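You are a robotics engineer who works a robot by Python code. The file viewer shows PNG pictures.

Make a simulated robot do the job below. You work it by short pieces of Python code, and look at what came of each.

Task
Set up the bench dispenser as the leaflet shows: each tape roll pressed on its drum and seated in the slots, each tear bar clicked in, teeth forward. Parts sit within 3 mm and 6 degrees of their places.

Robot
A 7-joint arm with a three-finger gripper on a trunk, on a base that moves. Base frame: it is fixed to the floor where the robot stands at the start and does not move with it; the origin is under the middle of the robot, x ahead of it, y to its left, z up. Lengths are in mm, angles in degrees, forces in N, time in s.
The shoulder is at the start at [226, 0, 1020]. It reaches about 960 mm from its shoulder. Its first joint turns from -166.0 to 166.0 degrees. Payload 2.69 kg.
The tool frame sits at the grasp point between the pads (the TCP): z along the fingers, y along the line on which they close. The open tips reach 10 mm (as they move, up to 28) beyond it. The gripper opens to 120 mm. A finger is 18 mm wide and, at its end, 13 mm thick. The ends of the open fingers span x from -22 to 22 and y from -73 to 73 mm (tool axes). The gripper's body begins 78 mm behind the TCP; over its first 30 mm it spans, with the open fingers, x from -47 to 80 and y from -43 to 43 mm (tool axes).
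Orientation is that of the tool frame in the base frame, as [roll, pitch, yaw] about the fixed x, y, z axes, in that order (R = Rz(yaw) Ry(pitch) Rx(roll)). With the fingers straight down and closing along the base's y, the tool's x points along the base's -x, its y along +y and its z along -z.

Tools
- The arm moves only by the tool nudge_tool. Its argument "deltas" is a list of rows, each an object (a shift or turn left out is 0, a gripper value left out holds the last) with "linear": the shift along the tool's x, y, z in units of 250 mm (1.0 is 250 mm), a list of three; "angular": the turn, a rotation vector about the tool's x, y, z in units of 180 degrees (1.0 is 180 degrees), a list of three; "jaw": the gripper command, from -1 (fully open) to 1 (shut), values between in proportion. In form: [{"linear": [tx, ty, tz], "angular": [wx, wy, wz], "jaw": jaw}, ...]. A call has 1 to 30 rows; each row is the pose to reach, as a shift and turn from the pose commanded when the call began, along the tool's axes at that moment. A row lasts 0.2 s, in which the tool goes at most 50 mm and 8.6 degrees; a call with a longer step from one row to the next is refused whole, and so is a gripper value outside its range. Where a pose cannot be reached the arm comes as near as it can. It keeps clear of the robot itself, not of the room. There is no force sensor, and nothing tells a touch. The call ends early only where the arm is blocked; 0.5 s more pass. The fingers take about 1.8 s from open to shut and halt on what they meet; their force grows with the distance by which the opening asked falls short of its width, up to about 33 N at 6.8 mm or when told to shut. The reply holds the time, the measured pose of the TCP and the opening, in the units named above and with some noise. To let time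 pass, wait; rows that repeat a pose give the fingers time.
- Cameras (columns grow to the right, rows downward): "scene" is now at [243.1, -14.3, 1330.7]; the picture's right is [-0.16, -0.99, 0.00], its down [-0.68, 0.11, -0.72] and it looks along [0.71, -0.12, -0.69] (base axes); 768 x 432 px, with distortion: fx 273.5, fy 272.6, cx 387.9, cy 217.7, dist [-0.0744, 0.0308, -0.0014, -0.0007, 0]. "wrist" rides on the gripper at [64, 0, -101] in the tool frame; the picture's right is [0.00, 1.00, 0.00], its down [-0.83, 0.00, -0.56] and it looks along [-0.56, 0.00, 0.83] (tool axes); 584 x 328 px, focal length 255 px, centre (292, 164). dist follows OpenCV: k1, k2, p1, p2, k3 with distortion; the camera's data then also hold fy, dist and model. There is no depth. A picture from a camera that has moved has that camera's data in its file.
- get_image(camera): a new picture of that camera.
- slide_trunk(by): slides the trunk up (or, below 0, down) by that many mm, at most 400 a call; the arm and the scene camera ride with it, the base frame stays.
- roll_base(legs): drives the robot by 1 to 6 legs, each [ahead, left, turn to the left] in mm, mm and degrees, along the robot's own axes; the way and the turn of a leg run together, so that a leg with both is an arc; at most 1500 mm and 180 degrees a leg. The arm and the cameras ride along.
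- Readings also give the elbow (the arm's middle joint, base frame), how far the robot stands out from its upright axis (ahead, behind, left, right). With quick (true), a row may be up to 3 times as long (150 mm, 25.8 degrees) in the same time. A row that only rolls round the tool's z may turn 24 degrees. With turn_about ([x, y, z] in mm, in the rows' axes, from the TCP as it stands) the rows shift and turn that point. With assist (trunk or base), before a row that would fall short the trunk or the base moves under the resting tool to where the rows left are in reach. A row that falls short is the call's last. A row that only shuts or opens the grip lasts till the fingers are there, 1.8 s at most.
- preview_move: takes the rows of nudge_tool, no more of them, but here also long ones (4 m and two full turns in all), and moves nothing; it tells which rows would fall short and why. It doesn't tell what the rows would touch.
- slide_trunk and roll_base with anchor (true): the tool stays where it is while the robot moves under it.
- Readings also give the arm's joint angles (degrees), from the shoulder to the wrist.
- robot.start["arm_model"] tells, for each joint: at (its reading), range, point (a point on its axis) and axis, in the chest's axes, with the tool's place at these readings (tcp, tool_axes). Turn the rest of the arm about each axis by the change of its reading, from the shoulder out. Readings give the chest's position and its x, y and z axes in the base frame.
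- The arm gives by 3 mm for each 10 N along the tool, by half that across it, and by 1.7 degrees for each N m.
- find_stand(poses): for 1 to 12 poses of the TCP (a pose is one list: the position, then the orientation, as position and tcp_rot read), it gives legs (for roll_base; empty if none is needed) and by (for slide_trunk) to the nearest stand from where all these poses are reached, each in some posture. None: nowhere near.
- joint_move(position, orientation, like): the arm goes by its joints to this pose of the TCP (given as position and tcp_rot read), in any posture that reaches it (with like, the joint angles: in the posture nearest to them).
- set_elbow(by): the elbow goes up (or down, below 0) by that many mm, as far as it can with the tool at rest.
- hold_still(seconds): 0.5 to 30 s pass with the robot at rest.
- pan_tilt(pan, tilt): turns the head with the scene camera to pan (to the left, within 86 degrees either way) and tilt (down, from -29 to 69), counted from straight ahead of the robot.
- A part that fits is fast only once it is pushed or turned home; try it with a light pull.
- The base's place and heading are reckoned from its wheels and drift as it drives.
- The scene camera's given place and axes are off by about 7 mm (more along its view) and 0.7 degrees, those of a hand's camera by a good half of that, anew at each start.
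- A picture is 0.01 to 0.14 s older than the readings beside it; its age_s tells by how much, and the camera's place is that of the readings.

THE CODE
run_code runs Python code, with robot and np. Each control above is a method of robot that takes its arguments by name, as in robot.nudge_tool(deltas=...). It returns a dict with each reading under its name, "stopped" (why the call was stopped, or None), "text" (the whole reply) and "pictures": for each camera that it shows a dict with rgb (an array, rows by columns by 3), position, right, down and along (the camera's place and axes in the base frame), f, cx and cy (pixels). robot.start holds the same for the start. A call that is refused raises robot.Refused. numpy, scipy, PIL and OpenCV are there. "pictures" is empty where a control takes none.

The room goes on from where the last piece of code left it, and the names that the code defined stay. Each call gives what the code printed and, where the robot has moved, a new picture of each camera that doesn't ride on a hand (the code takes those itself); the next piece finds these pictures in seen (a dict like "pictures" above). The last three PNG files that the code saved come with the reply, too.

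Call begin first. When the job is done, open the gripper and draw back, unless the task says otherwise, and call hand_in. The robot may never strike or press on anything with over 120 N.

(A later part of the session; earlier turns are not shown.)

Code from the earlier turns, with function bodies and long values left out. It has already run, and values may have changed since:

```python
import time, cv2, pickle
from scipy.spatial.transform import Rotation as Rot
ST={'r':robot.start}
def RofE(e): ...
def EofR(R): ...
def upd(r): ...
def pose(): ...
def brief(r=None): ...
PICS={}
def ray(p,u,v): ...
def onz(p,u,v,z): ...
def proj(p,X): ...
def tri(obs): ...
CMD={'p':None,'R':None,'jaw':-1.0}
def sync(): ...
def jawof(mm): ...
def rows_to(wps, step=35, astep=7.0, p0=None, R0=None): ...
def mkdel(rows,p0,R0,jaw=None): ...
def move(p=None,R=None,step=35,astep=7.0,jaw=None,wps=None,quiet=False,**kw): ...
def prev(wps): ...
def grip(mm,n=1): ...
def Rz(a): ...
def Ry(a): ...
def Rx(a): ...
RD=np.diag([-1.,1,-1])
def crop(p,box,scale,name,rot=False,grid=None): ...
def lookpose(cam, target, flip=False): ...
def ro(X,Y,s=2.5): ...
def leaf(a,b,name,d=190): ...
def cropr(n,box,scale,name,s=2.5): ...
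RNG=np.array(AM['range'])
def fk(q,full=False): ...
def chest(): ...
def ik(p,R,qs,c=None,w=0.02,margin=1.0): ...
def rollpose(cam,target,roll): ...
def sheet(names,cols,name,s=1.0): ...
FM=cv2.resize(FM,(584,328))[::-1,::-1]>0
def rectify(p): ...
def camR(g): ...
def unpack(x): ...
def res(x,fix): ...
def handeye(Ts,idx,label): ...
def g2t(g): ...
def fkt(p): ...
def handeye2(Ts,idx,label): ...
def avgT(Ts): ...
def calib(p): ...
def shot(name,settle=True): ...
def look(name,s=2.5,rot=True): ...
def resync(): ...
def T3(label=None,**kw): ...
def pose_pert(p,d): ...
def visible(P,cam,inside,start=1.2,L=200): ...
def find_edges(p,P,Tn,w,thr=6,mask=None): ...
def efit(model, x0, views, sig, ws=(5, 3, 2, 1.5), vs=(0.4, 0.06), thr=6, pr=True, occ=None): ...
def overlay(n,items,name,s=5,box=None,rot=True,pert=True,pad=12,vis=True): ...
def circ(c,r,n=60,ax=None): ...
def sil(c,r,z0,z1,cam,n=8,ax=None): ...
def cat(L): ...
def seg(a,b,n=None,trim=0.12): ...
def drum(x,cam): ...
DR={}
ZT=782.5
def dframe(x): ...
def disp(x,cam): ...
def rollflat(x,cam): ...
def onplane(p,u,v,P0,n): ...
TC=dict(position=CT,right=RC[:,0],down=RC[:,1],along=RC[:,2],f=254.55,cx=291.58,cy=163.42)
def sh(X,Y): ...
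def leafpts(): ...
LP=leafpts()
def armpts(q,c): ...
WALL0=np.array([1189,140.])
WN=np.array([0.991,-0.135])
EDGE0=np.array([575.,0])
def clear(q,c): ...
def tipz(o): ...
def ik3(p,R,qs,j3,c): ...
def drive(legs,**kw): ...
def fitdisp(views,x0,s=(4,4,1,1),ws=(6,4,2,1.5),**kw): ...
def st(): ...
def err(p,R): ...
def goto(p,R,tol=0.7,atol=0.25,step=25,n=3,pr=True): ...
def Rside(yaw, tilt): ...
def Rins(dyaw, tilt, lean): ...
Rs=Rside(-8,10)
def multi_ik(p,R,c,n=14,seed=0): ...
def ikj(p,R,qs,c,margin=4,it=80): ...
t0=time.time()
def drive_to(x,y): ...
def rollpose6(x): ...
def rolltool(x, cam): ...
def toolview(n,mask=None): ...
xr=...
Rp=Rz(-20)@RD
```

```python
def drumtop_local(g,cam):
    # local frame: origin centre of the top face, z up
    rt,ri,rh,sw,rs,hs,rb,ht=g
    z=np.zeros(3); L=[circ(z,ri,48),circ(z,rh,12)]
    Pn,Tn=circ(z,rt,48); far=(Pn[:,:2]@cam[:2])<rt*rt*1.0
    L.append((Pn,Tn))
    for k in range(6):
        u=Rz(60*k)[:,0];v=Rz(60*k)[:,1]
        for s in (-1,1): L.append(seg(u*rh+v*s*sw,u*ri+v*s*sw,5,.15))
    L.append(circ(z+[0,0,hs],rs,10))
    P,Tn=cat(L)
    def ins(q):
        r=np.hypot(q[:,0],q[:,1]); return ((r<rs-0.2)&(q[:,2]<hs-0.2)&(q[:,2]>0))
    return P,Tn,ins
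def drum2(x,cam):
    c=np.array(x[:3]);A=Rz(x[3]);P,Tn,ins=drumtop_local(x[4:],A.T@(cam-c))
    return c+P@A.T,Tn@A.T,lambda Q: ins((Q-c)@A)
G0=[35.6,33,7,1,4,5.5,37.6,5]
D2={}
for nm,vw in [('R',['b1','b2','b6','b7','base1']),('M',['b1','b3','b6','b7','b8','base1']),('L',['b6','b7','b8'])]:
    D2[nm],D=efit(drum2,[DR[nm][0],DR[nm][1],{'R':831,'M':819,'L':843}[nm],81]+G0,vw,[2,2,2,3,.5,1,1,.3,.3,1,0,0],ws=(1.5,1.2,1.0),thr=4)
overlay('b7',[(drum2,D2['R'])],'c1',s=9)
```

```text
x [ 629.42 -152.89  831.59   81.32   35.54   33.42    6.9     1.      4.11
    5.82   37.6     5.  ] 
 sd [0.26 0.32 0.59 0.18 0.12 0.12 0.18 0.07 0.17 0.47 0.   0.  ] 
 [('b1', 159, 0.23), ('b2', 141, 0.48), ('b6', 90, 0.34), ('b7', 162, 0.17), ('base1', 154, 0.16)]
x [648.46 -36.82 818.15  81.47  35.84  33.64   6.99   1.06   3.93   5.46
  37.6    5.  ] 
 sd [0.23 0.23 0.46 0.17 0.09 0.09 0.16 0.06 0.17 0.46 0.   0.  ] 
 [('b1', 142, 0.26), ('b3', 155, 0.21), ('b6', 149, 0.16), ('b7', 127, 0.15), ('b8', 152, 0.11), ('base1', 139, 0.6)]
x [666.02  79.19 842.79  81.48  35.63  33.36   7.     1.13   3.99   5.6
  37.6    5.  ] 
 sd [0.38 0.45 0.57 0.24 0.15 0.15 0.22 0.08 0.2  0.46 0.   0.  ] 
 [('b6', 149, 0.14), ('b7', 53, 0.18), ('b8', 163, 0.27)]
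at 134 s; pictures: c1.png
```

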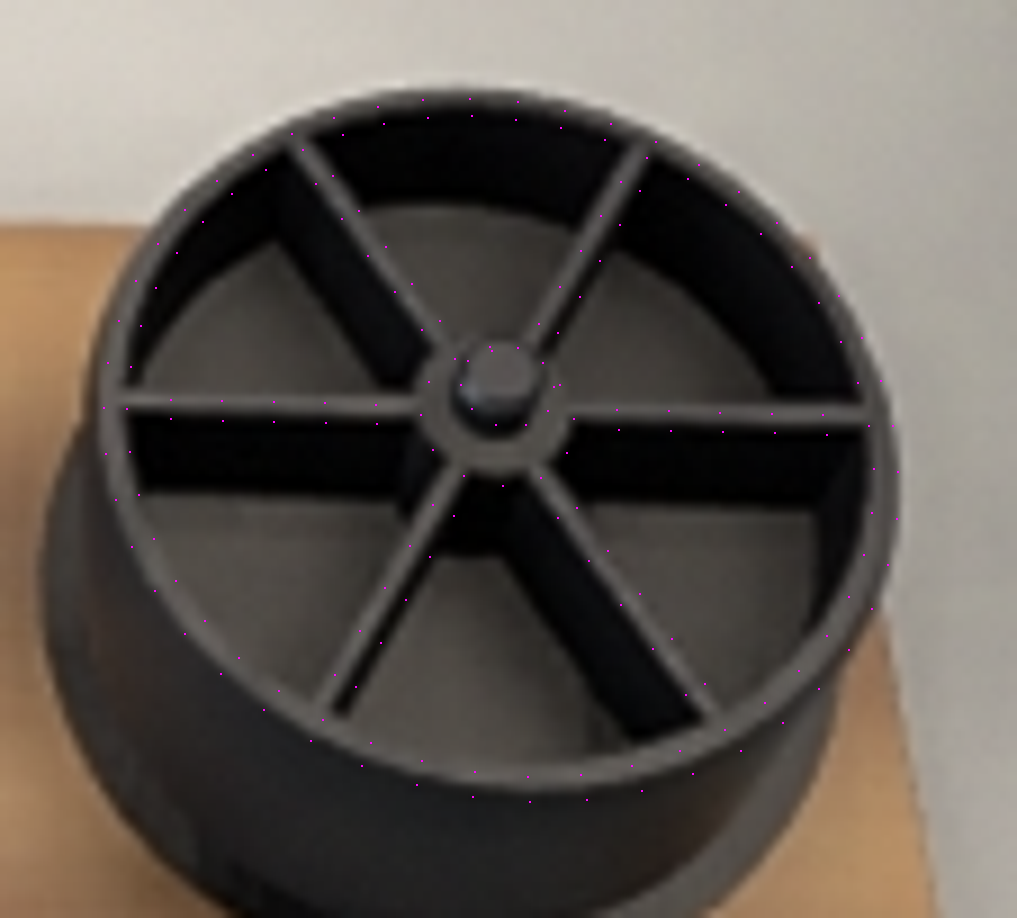

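```python
G=[35.7,33.5,7,1.05,4,5.6,37.6,5]
def heldocc(n,xr):
    t,R=PICS[n]['T']; ins=rolltool(xr,None)[2]
    return lambda Q: ins((Q-t)@R)
def seedrum(n,x0,xr,ws=(5,3,2,1.2)):
    xr2=np.array(xr,float); xr2[7]-=1.0; xr2[2]-=0.5; xr2[5]+=2.0; xr2[6]+=1
    x,_=efit(drum2,list(x0[:4])+G,[n],[4,4,2,3]+[0]*8,ws=ws,thr=4,vs=(0.01,0.001),occ=heldocc(n,xr2))
    t,R=PICS[n]['T']; c,A=rollpose6(xr); b=t+R@(c+A[:,2]*xr[5]); ax=R@A[:,2]
    print('roll bottom',b,'axis',np.degrees(ax[:2]),'drum top',x[:3],'-> offset',x[:3]-b)
    return x,b
xd,b=seedrum('d3',D2['R'],xr,ws=(8,5,3,2,1.2))
resync()
hb=rollpose6(xr)[0]+rollpose6(xr)[1][:,2]*xr[5]
Rp=Rz(-20)@RD@rollpose6(xr)[1].T
goto(xd[:3]+[0,0,14]-Rp@hb,Rp,tol=1.0); look('d4'); st()
xd,b=seedrum('d4',xd,xr)
overlay('d4',[(drum2,xd)],'c1',s=6)
```

```text
x [ 629.74 -151.87  831.2    81.62   35.7    33.5     7.      1.05    4.
    5.6    37.6     5.  ] 
 sd [0.22 0.11 0.5  0.29 0.   0.   0.   0.   0.   0.   0.   0.  ] 
 [('d3', 156, 0.12)]
roll bottom [ 599.48 -144.34  905.71] axis [-0.19 -0.03] drum top [ 629.74 -151.87  831.2 ] -> offset [ 30.27  -7.53 -74.5 ]
goto [ 629.13 -151.62  869.67] err [-0.26 -0.22 -0.55] [-0.01  0.2  -0.05] n 3
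d4 T [ 628.85 -151.84  869.15] [-179.94    0.16  159.91] open 103.5
J [-46.5, 101.3, 84.8, 110.5, 77.7, 90.7, 135.5] elbow [443.1, 159.5, 1093.9] clear(leaflet,wall,table) (57, 458, 145)
x [ 629.21 -152.16  830.39   81.53   35.7    33.5     7.      1.05    4.
    5.6    37.6     5.  ] 
 sd [0.22 0.1  0.37 0.28 0.   0.   0.   0.   0.   0.   0.   0.  ] 
 [('d4', 112, 0.2)]
roll bottom [ 629.38 -152.1   844.69] axis [-0.2  -0.01] drum top [ 629.21 -152.16  830.39] -> offset [ -0.16  -0.07 -14.3 ]
at 139 s; pictures: scene, d4.png, c1.png
```

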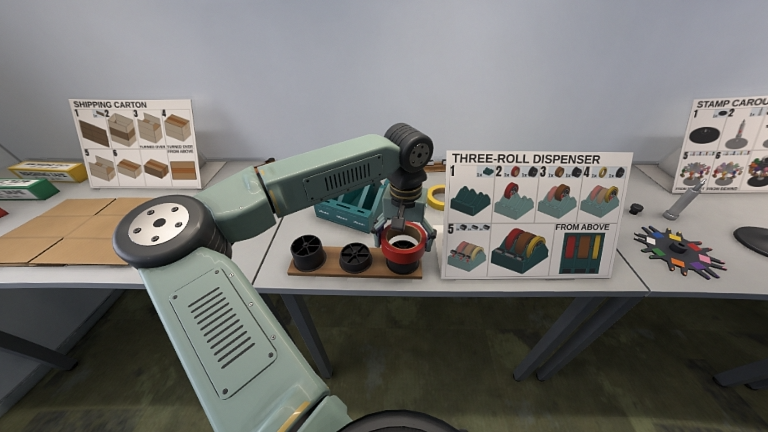

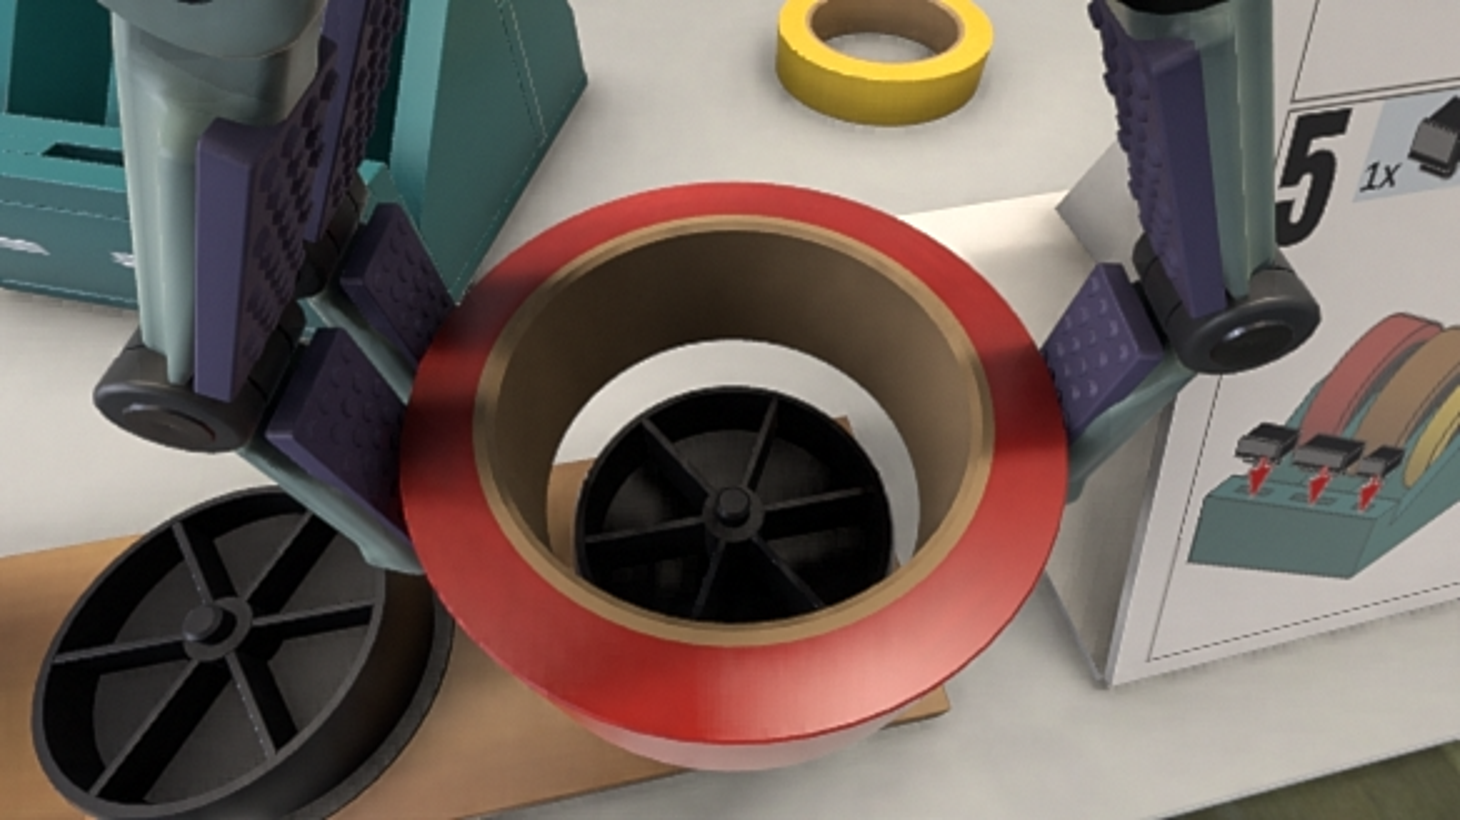

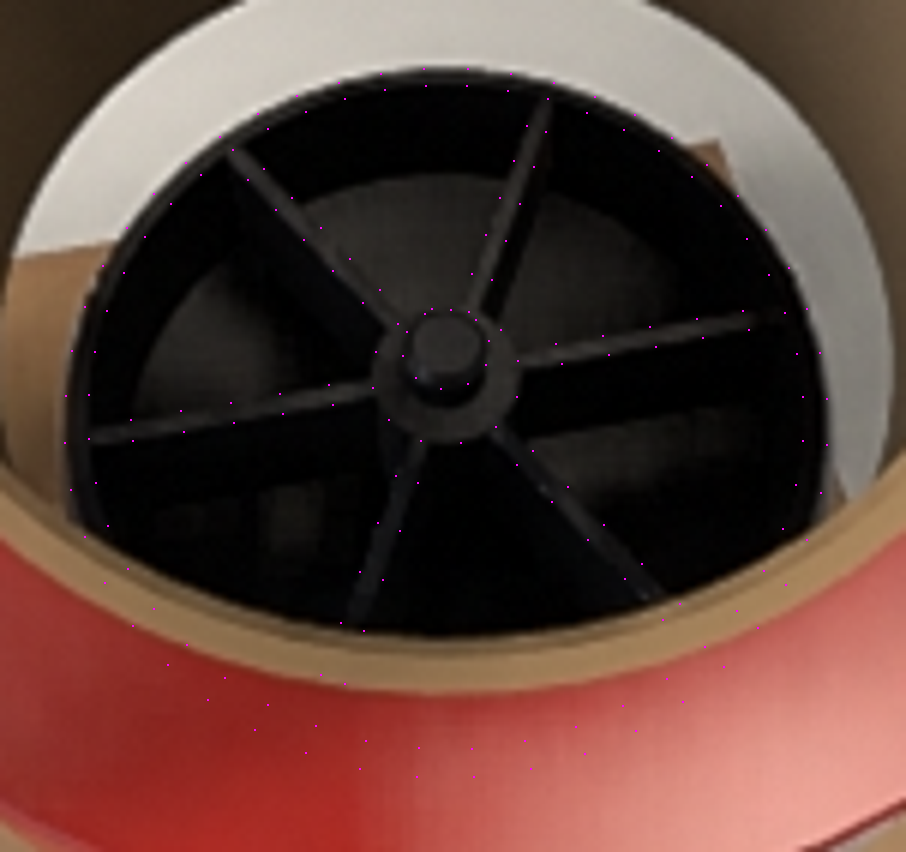

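```python
def stepdown(dz,name='_',d=None,step=4):
    d=np.array([0,0,-1.]) if d is None else d
    move(CMD['p']+d*dz,step=step,quiet=True); p=shot(name)
    t,R=p['T']; print('cmd',CMD['p'],'meas-cmd',t-CMD['p'],'rot',np.degrees(Rot.from_matrix(R@CMD['R'].T).as_rotvec()),'open',p['open']); return p
CMD['p'],CMD['R']=PICS['d4']['T'][0].copy(),PICS['d4']['T'][1].copy()
for i,dz in enumerate([12,8,10,10]):
    p=stepdown(dz,'e%d'%i)
    if p['T'][0][2]-CMD['p'][2]>3: break
sheet(['e%d'%k for k in range(i+1)],2,'c1',1.25)
```

```text
cmd [ 628.85 -151.84  857.15] meas-cmd [ 1.16 -0.03  2.25] rot [0.   0.03 0.  ] open 103.5
cmd [ 628.85 -151.84  849.15] meas-cmd [ 1.19 -0.09  1.31] rot [0. 0. 0.] open 103.5
cmd [ 628.85 -151.84  839.15] meas-cmd [ 1.42 -0.39 -0.39] rot [0.   0.03 0.02] open 103.5
cmd [ 628.85 -151.84  829.15] meas-cmd [1.43 1.1  1.32] rot [-0.    0.02 -0.01] open 103.5
at 144 s; pictures: scene, c1.png
```

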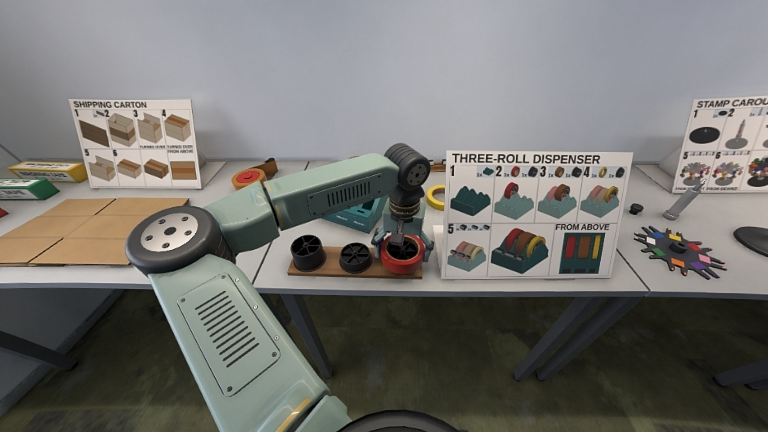

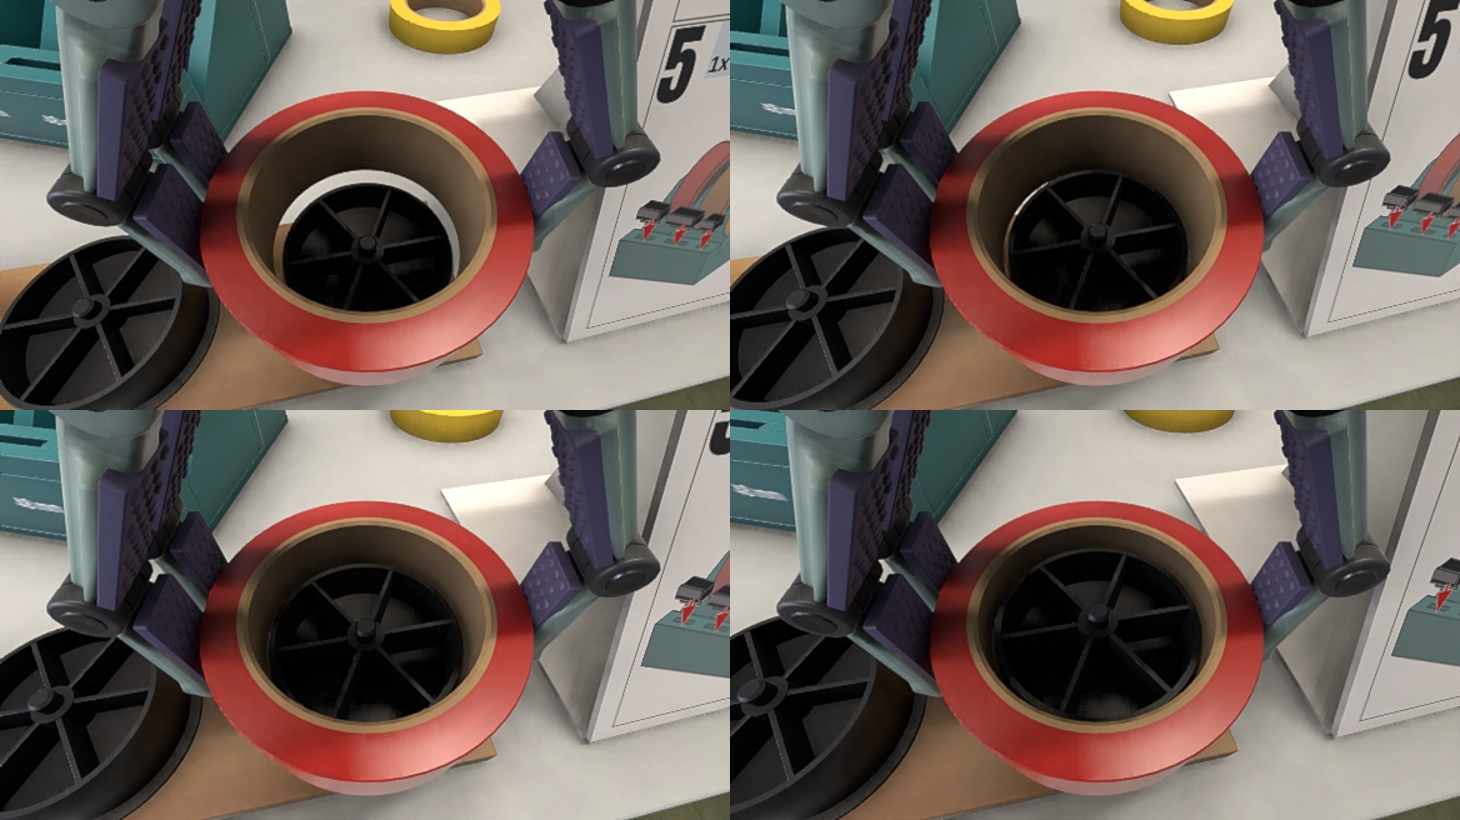

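```python
for i,dz in enumerate([6,4,3,3]):
    p=stepdown(dz,'e%d'%i,step=2)
    if p['T'][0][2]-CMD['p'][2]>6: break
sheet(['e%d'%k for k in range(i+1)],2,'c1',1.25)
n='e%d'%i
xr2,_=efit(rolltool,xr,[toolview(n)],[3,3,3,2,2,0,0,0,0],ws=(4,2,1.5),vs=(0.01,0.001))
xd2,b=seedrum(n,xd,xr2,ws=(3,2,1.2))
```

```text
cmd [ 628.85 -151.84  823.15] meas-cmd [0.28 0.16 0.51] rot [-0.01  0.01  0.04] open 103.5
cmd [ 628.85 -151.84  819.15] meas-cmd [ 0.36 -0.42  1.27] rot [ 0.03 -0.01 -0.02] open 103.5
cmd [ 628.85 -151.84  816.15] meas-cmd [ 1.28 -1.23  0.62] rot [-0.    0.    0.04] open 103.5
cmd [ 628.85 -151.84  813.15] meas-cmd [ 1.28 -1.02  3.09] rot [-0.11  0.01 -0.01] open 103.5
x [ -0.76   0.   -10.76   0.07   0.47  35.22  52.12  38.04  41.32] 
 sd [0.05 0.07 0.09 0.17 0.12 0.   0.   0.   0.  ] 
 [('t_e3', 199, 0.22)]
x [ 629.76 -152.69  830.35   81.11   35.7    33.5     7.      1.05    4.
    5.6    37.6     5.  ] 
 sd [0.09 0.06 0.13 0.19 0.   0.   0.   0.   0.   0.   0.   0.  ] 
 [('e3', 143, 0.27)]
roll bottom [ 630.61 -153.16  791.78] axis [-0.35 -0.12] drum top [ 629.76 -152.69  830.35] -> offset [-0.85  0.47 38.56]
at 149 s; pictures: scene, c1.png
```

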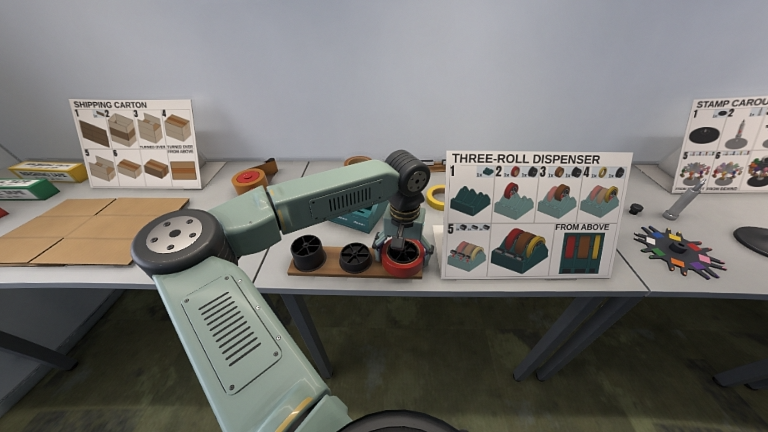

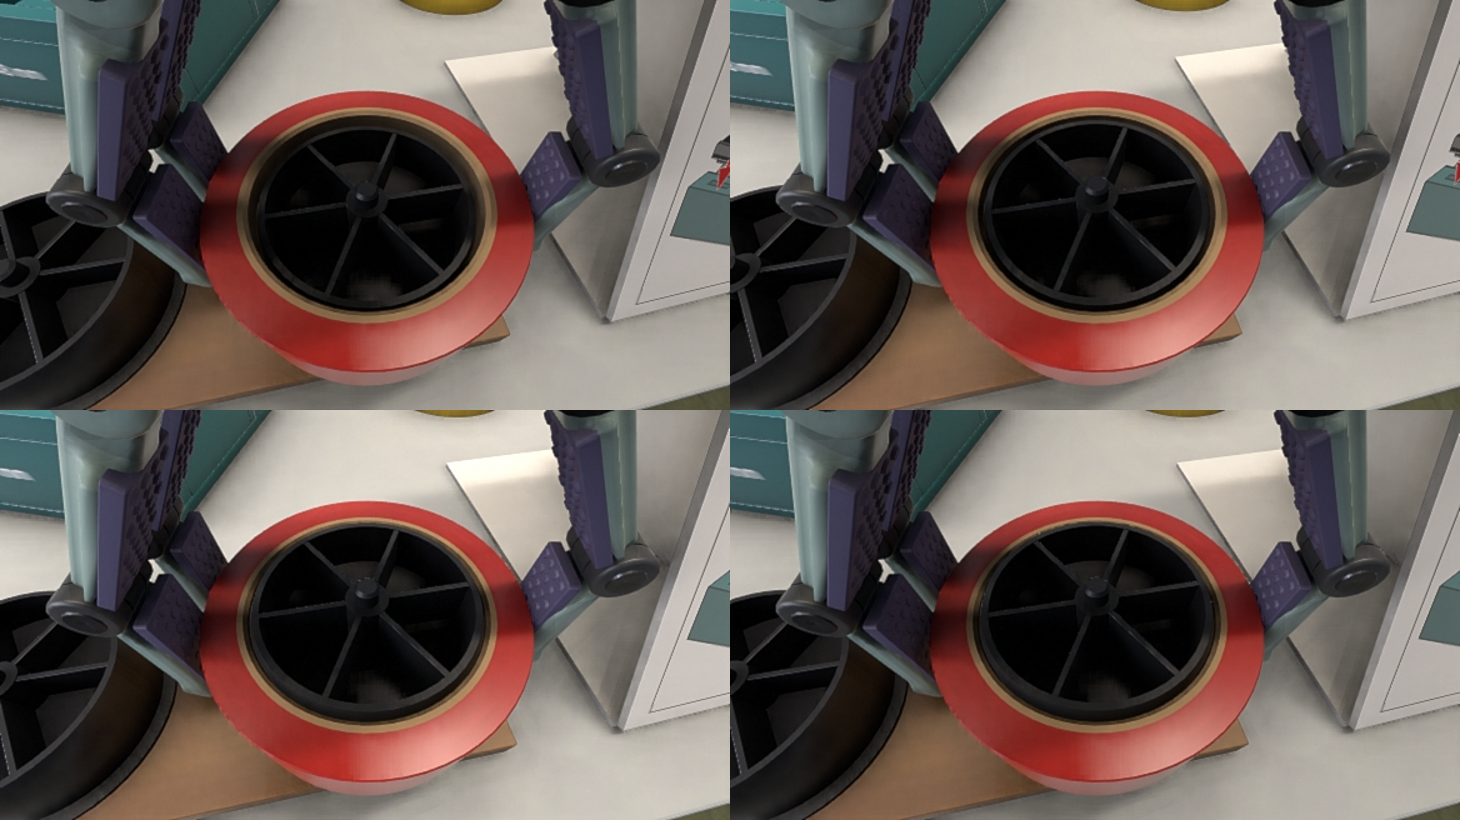

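```python
def rel(n):
    global xr2,xd2
    xr2,_=efit(rolltool,xr2,[toolview(n)],[3,3,3,2,2,0,0,0,0],ws=(3,2,1.5),vs=(0.01,0.001),pr=False)
    xr3=np.array(xr2,float); xr3[7]-=1.0; xr3[6]+=1
    t,R=PICS[n]['T']; c,A=rollpose6(xr2); top=t+R@c
    best=None
    x,_=efit(drum2,list(top+[0,0,3])+[xd2[3]]+G,[n],[4,4,4,3]+[0]*8,ws=(4,3,2,1.2),thr=4,vs=(0.01,0.001),occ=heldocc(n,xr3),pr=False); xd2=x
    print(n,'roll in tool',xr2[:5],'roll top',top,'drum top - roll top',x[:3]-top)
rel('e3')
p=stepdown(3,'e4',step=1.5); rel('e4')
p=stepdown(3,'e5',step=1.5); rel('e5')
zc=p['T'][0][2]
move([CMD['p'][0],CMD['p'][1],zc+4],step=2,quiet=True); p=look('e6'); rel('e6')
```

```text
e3 roll in tool [ -0.76   0.   -10.76   0.07   0.47] roll top [ 630.82 -153.08  827.01] drum top - roll top [-1.06  0.39  3.33]
cmd [ 628.85 -151.84  810.15] meas-cmd [ 1.6  -0.52  6.27] rot [-0.11 -0.06 -0.02] open 103.5
e4 roll in tool [ -0.81   0.01 -10.78   0.05   0.57] roll top [ 631.17 -152.6   827.21] drum top - roll top [-1.06  0.38  3.32]
cmd [ 628.85 -151.84  807.15] meas-cmd [ 1.27 -0.21  9.22] rot [-0.08 -0.17 -0.01] open 103.5
e5 roll in tool [ -0.87   0.02 -10.82   0.11   0.71] roll top [ 630.89 -152.3   827.2 ] drum top - roll top [-1.04  0.38  3.31]
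e6 T [ 630.24 -151.83  821.42] [-179.98    0.13  159.99] open 103.5
e6 roll in tool [ -0.84   0.01 -10.78   0.08   0.66] roll top [ 631.02 -152.1   832.2 ] drum top - roll top [-1.    0.37  3.24]
at 154 s; pictures: scene, e6.png
```

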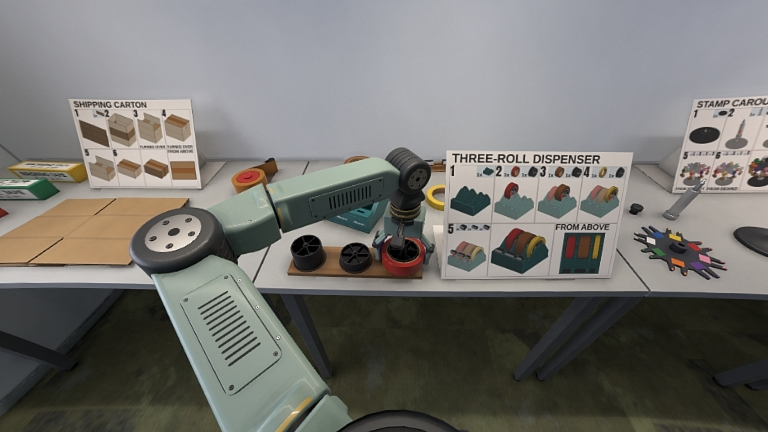

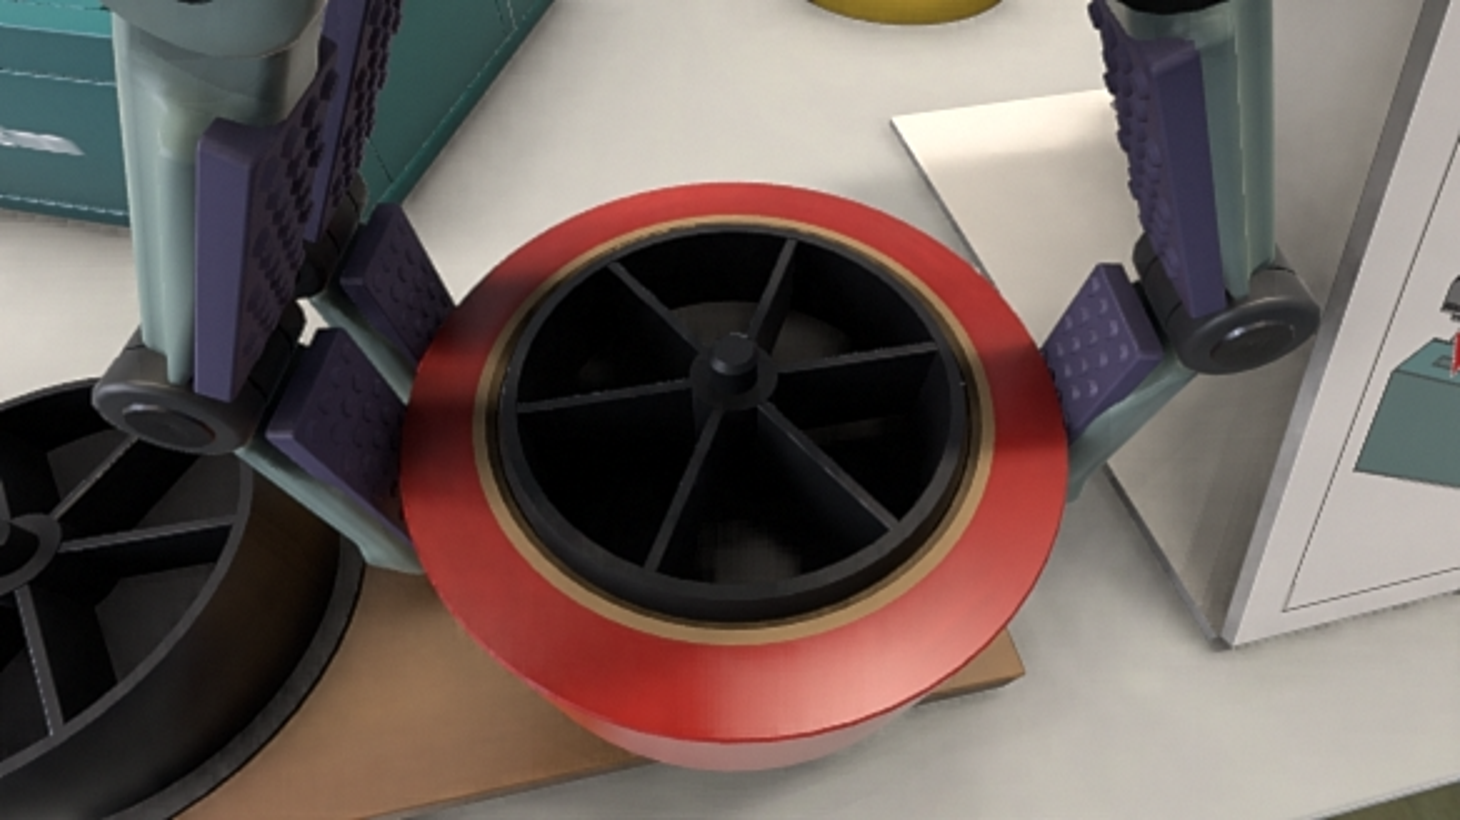

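```python
move([CMD['p'][0],CMD['p'][1],zc-1.5],step=1.5,quiet=True); p=shot('_'); print(p['T'][0])
grip(115,2)
move(CMD['p']+[0,0,60],step=15); grip(120)
resync(); move([600,-120,930],Rz(-8)@RD); look('e7')
```

```text
[ 630.33 -150.87  817.23]
t 156.2 pos [630.8, -151.1, 818.3] rot [180.0, 0.1, 159.9] open 115.2 J [-46.3, 97.7, 90.2, 111.7, 82.9, 86.9, 134.8] stop None
t 157.4 pos [629.0, -151.8, 877.4] rot [180.0, 0.2, 159.9] open 115.2 J [-46.6, 101.9, 84.0, 110.2, 76.8, 91.2, 135.6] stop None
t 158.0 pos [629.1, -151.7, 877.3] rot [179.5, 0.0, 159.8] open 120.1 J [-46.3, 102.2, 84.2, 110.1, 77.0, 91.4, 135.4] stop None
t 159.4 pos [601.6, -122.6, 931.5] rot [-179.8, 0.2, 172.2] open 120.1 J [-53.3, 106.2, 77.4, 113.6, 70.1, 94.3, 124.9] stop None
e7 T [ 600.68 -122.24  931.57] [-179.79    0.04  172.12] open 120.1
at 160 s; pictures: scene, e7.png
```

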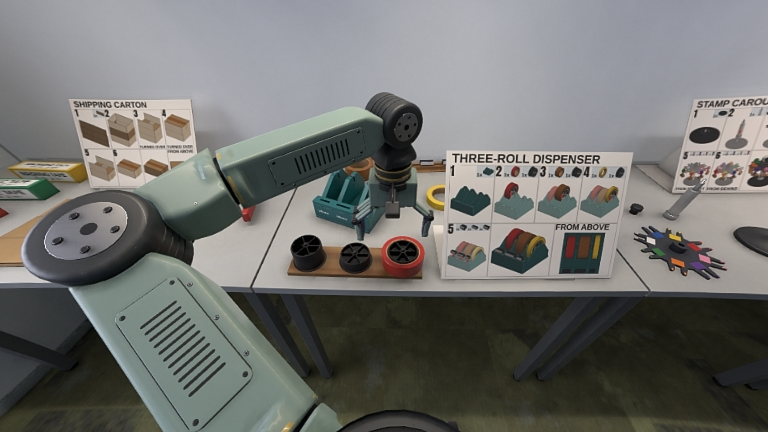

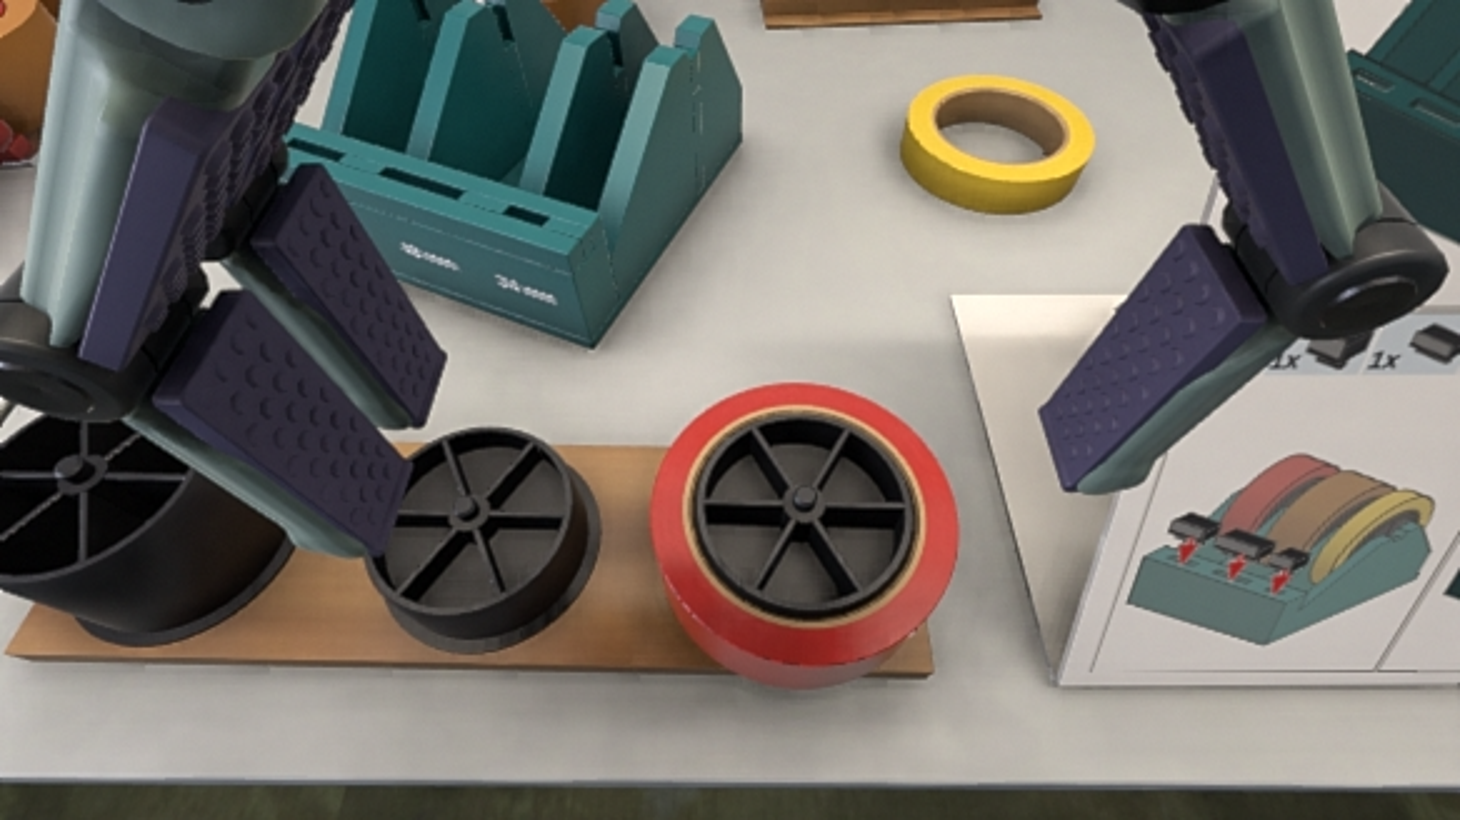

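```python
MID=RNG.mean(1);HALF=(RNG[:,1]-RNG[:,0])/2
def iknull(p,R,q,c,k=6):
    for i in range(k):
        q,e=ikj(p,R,q,c,margin=1,it=15)
        t,RR,pts,ax=fk(q,True); J=np.r_[np.cross(ax,t-pts).T,ax.T*250]; nv=np.linalg.svd(J)[2][-1]
        g=((q-MID)/HALF)**7/HALF; s=-(g@nv)
        q=q+nv*np.clip(s*600,-1.5,1.5)
    return ikj(p,R,q,c,margin=1,it=15)
def simpath(wps,q,c,p0,R0,every=4):
    rows=rows_to(wps,40,10,p0=np.array(p0,float),R0=R0); worst=0
    for i,(p_,R_) in enumerate(rows):
        q,e=iknull(p_,R_,q,c,3); worst=max(worst,e)
        if i%every==0 or i==len(rows)-1: print('   ',i,p_.round(),q.round(),round(e,1),clear(q,c),(fk(q,True)[2][3]+c).round())
    return q,worst
for bx,by in [(-30,-420),(-30,200)]:
    c=np.array([127+bx,by,1020.]); print('stand',bx,by)
    p0=[560,-100,960]; q,e=ikj(p0,Rz(-8)@RD,ST['r']['joint angles'],c)
    simpath([([540,-100,960],Rz(82)@RD@Ry(0)),([540,-100,940],Rside(-8,60)),([540,-140,860],Rs),([622,-152,815],Rs)],q,c,p0,Rz(-8)@RD,3)
```

```text
stand -30 -420
    0 [ 558. -100.  960.] [-92.  96.  69. 101.  79. 109. 166.] 0.0 (164, 535, 236) [ 220.  -63. 1073.]
    3 [ 551. -100.  960.] [-95. 103.  74. 102.  74. 102. 137.] 0.0 (168, 542, 236) [ 201.  -69. 1109.]
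    6 [ 544. -100.  960.] [-97. 107.  77. 103.  71.  99. 109.] 0.0 (173, 548, 236) [ 189.  -76. 1131.]
    9 [ 540. -100.  958.] [-100.  107.   77.  104.   68.   95.   82.] 0.0 (152, 563, 234) [ 174.  -77. 1133.]
    12 [ 540. -100.  952.] [-105.  104.   76.  106.   66.   88.   58.] 0.0 (148, 549, 228) [ 141.  -75. 1113.]
    15 [ 540. -100.  946.] [-111.  100.   75.  112.   68.   79.   32.] 0.0 (160, 546, 220) [ 103.  -79. 1094.]
    18 [ 540. -100.  940.] [-117.   98.   75.  119.   74.   69.    3.] 0.0 (183, 557, 212) [  67.  -88. 1081.]
    21 [ 540. -124.  892.] [-132.   73.   84.  133.   87.   46.   13.] 0.0 (180, 627, 148) [  -9. -140.  919.]
    24 [ 567. -144.  845.] [-140.   53.   99.  131.   87.   33.   36.] 0.0 (124, 634, 74) [   1. -211.  799.]
    26 [ 622. -152.  815.] [-131.   51.  100.  125.   96.   29.   31.] 0.0 (75, 579, 14) [  44. -189.  787.]
stand -30 200
    0 [ 558. -100.  960.] [-16. 114.  82. 104.  65.  92.  89.] 0.0 (164, 535, 236) [ 521.  259. 1169.]
    3 [ 551. -100.  960.] [-16. 112.  80. 105.  66.  93.  57.] 0.0 (168, 542, 236) [ 524.  259. 1162.]
    6 [ 544. -100.  960.] [-16. 112.  80. 106.  66.  94.  26.] 0.0 (173, 548, 236) [ 526.  259. 1159.]
    9 [ 540. -100.  958.] [-18. 111.  78. 109.  69.  91.  -5.] 0.0 (152, 563, 234) [ 525.  270. 1155.]
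    12 [ 540. -100.  952.] [-21. 110.  76. 118.  78.  87. -37.] 0.0 (148, 549, 228) [ 523.  290. 1149.]
    15 [ 540. -100.  946.] [-21. 109.  76. 124.  88.  88. -70.] 0.0 (160, 546, 220) [ 524.  288. 1147.]
    18 [ 540. -100.  940.] [ -16.  110.   78.  127.   96.   94. -104.] 0.0 (183, 557, 212) [ 529.  262. 1149.]
    21 [ 540. -124.  892.] [  -2.  112.  101.  137.  130.  104. -128.] 0.0 (180, 578, 148) [ 535.  175. 1147.]
    24 [ 567. -144.  845.] [  18.  114.  130.  130.  146.  111. -147.] 0.0 (124, 587, 74) [ 512.   72. 1144.]
    26 [ 622. -152.  815.] [  14.  110.  133.  122.  153.  104. -144.] 0.0 (75, 575, 14) [ 526.   88. 1119.]
at 160 s; pictures: none, as the robot has not moved
```

```python
resync()
move([520,-90,980],Rz(60)@RD)
def drive_to(x,y,anchor=False):
    bx,by,h=ST['r']['robot x, y, heading']; d=Rz(-h)@[x-bx,y-by,0]
    kw={'anchor':True} if anchor else {}
    r=upd(robot.roll_base(legs=[[float(d[0]),float(d[1]),0.0]],**kw)); print('base',r['robot x, y, heading'],r['stopped'],r['position'],r['tcp_rot'])
    if r['stopped'] or 'bump' in r['text'] or 'short' in r['text']: print(r['text'])
    resync(); return r
drive_to(-15,-430,anchor=True); st()
upd(robot.pan_tilt(pan=25,tilt=45))
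prev([([540,-100,950],Rside(-8,60)),([560,-140,900],Rside(-8,30)),([580,-146,870],Rs),([622,-152,815],Rs)])
```

```text
t 162.7 pos [520.7, -88.1, 978.8] rot [-180.0, 0.2, -119.9] open 120.1 J [-67.5, 112.7, 67.5, 124.6, 58.8, 94.1, 56.8] stop None
base [-20.0, -418.0, 0.1] None [520.1, -78.2, 977.0] [180.0, 0.0, -120.1]
J [-99.2, 97.4, 67.0, 103.1, 76.9, 110.4, 112.2] elbow [183.9, -67.0, 1079.9] clear(leaflet,wall,table) (210, 576, 256)
would fall short: row 2 (row 2: the arm would meet the robot's body; short by 27.0 mm and 13.0 degrees; another posture of the arm reaches the last pose; with assist the robot looks for a place from which the rows are in reach)
at 172 s; pictures: scene
```

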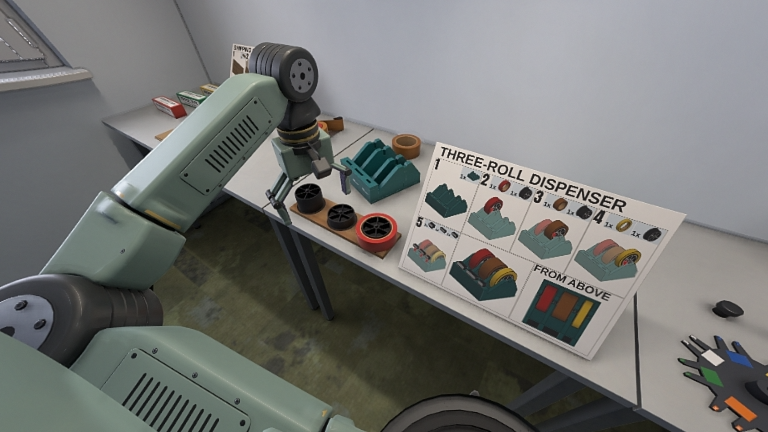

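```python
def drive_to(x,y,hd=None,anchor=False):
    bx,by,h=ST['r']['robot x, y, heading']; d=Rz(-h)@[x-bx,y-by,0]
    legs=[]
    if np.linalg.norm(d)>5: legs.append([float(d[0]),float(d[1]),0.0])
    if hd is not None and abs(hd-h)>1: legs.append([0.0,0.0,float(hd-h)])
    kw={'anchor':True} if anchor else {}
    r=upd(robot.roll_base(legs=legs,**kw)); print('base',r['robot x, y, heading'],r['stopped'],r['position'],r['tcp_rot'])
    if r['stopped'] or 'bump' in r['text'] or 'short' in r['text']: print(r['text'])
    resync(); return r
drive_to(-20,-418,45,anchor=True); st()
drive_to(-20,-560,anchor=True); st()
upd(robot.pan_tilt(pan=-10,tilt=45))
prev([([540,-100,950],Rside(-8,60)),([560,-140,900],Rside(-8,30)),([580,-146,870],Rs),([622,-152,815],Rs)])
```

```text
base [-16.6, -420.8, 45.5] None [516.1, -72.9, 975.9] [-180.0, 0.1, -119.5]
J [-41.2, 107.8, 71.7, 111.9, 66.6, 99.3, 89.4] elbow [195.7, 74.1, 1140.2] clear(leaflet,wall,table) (75, 476, 252)
base [-21.7, -557.5, 45.3] None [516.2, -70.6, 977.7] [-179.9, 0.1, -119.4]
J [-45.3, 104.8, 74.7, 95.4, 73.5, 103.1, 110.8] elbow [167.1, -53.0, 1119.6] clear(leaflet,wall,table) (-4, 374, 252)
every row is in reach
at 185 s; pictures: scene
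```

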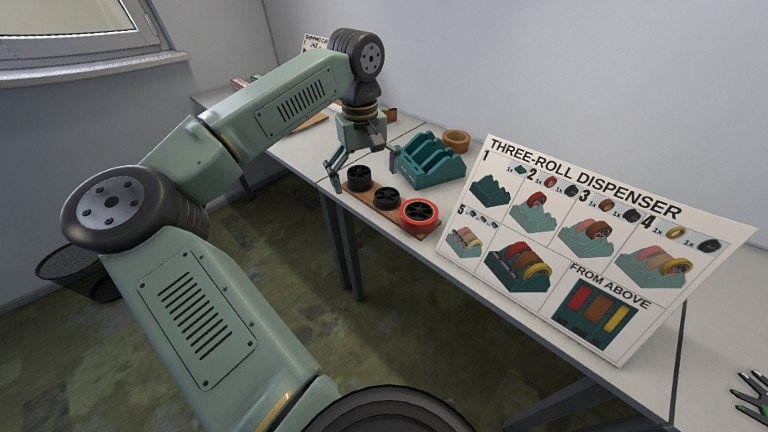

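```python
def clear(q,c,C=None):
    C=np.eye(3) if C is None else C
    P,r=armpts(q,np.zeros(3)); P=P@C.T+c
    dl=(np.linalg.norm(P[:,None]-LP[None],axis=2).min(1)-r).min()
    dw=(-(P[:,:2]-WALL0)@WN-r).min()
    dx=-(P[:,:2]-EDGE0)@WN; dz=P[:,2]-ZT
    dt=(np.where(dx>0,np.hypot(dx,np.maximum(dz,0)),dz)-r).min()
    return round(dl),round(dw),round(dt)
def st():
    r=ST['r']; print('J',r['joint angles'],'elbow',r['elbow'],'clear(leaflet,wall,table)',clear(np.array(r['joint angles']),*chest()))
st()
move(wps=[([540,-100,950],Rside(-8,60)),([560,-130,910],Rside(-8,30))]); look('f1',rot=False); st()
resync()
move([560,-140,880],Rs); look('f2',rot=False); st()
```

```text
J [-45.3, 104.8, 74.7, 95.4, 73.5, 103.1, 110.8] elbow [167.1, -53.0, 1119.6] clear(leaflet,wall,table) (215, 582, 256)
t 189.6 pos [559.2, -131.5, 910.4] rot [-180.0, -60.2, -8.1] open 120.1 J [-72.2, 83.6, 85.6, 129.4, 97.1, 37.4, -5.6] stop None
f1 T [ 559.81 -130.85  910.56] [-179.87  -60.09   -8.02] open 120.1
J [-72.2, 83.7, 85.5, 129.4, 97.0, 37.5, -5.5] elbow [1.4, -68.1, 981.4] clear(leaflet,wall,table) (169, 606, 153)
t 191.7 pos [559.9, -139.0, 879.2] rot [-178.8, -79.9, -9.3] open 120.1 J [-80.2, 69.1, 98.7, 130.6, 102.3, 17.4, 9.4] stop None
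f2 T [ 560.   -138.95  879.62] [-179.31  -79.89   -8.68] open 120.1
J [-80.1, 69.2, 98.5, 130.6, 102.4, 17.6, 9.2] elbow [-29.6, -107.4, 888.5] clear(leaflet,wall,table) (146, 642, 104)
at 192 s; pictures: scene, f1.png, f2.png
```

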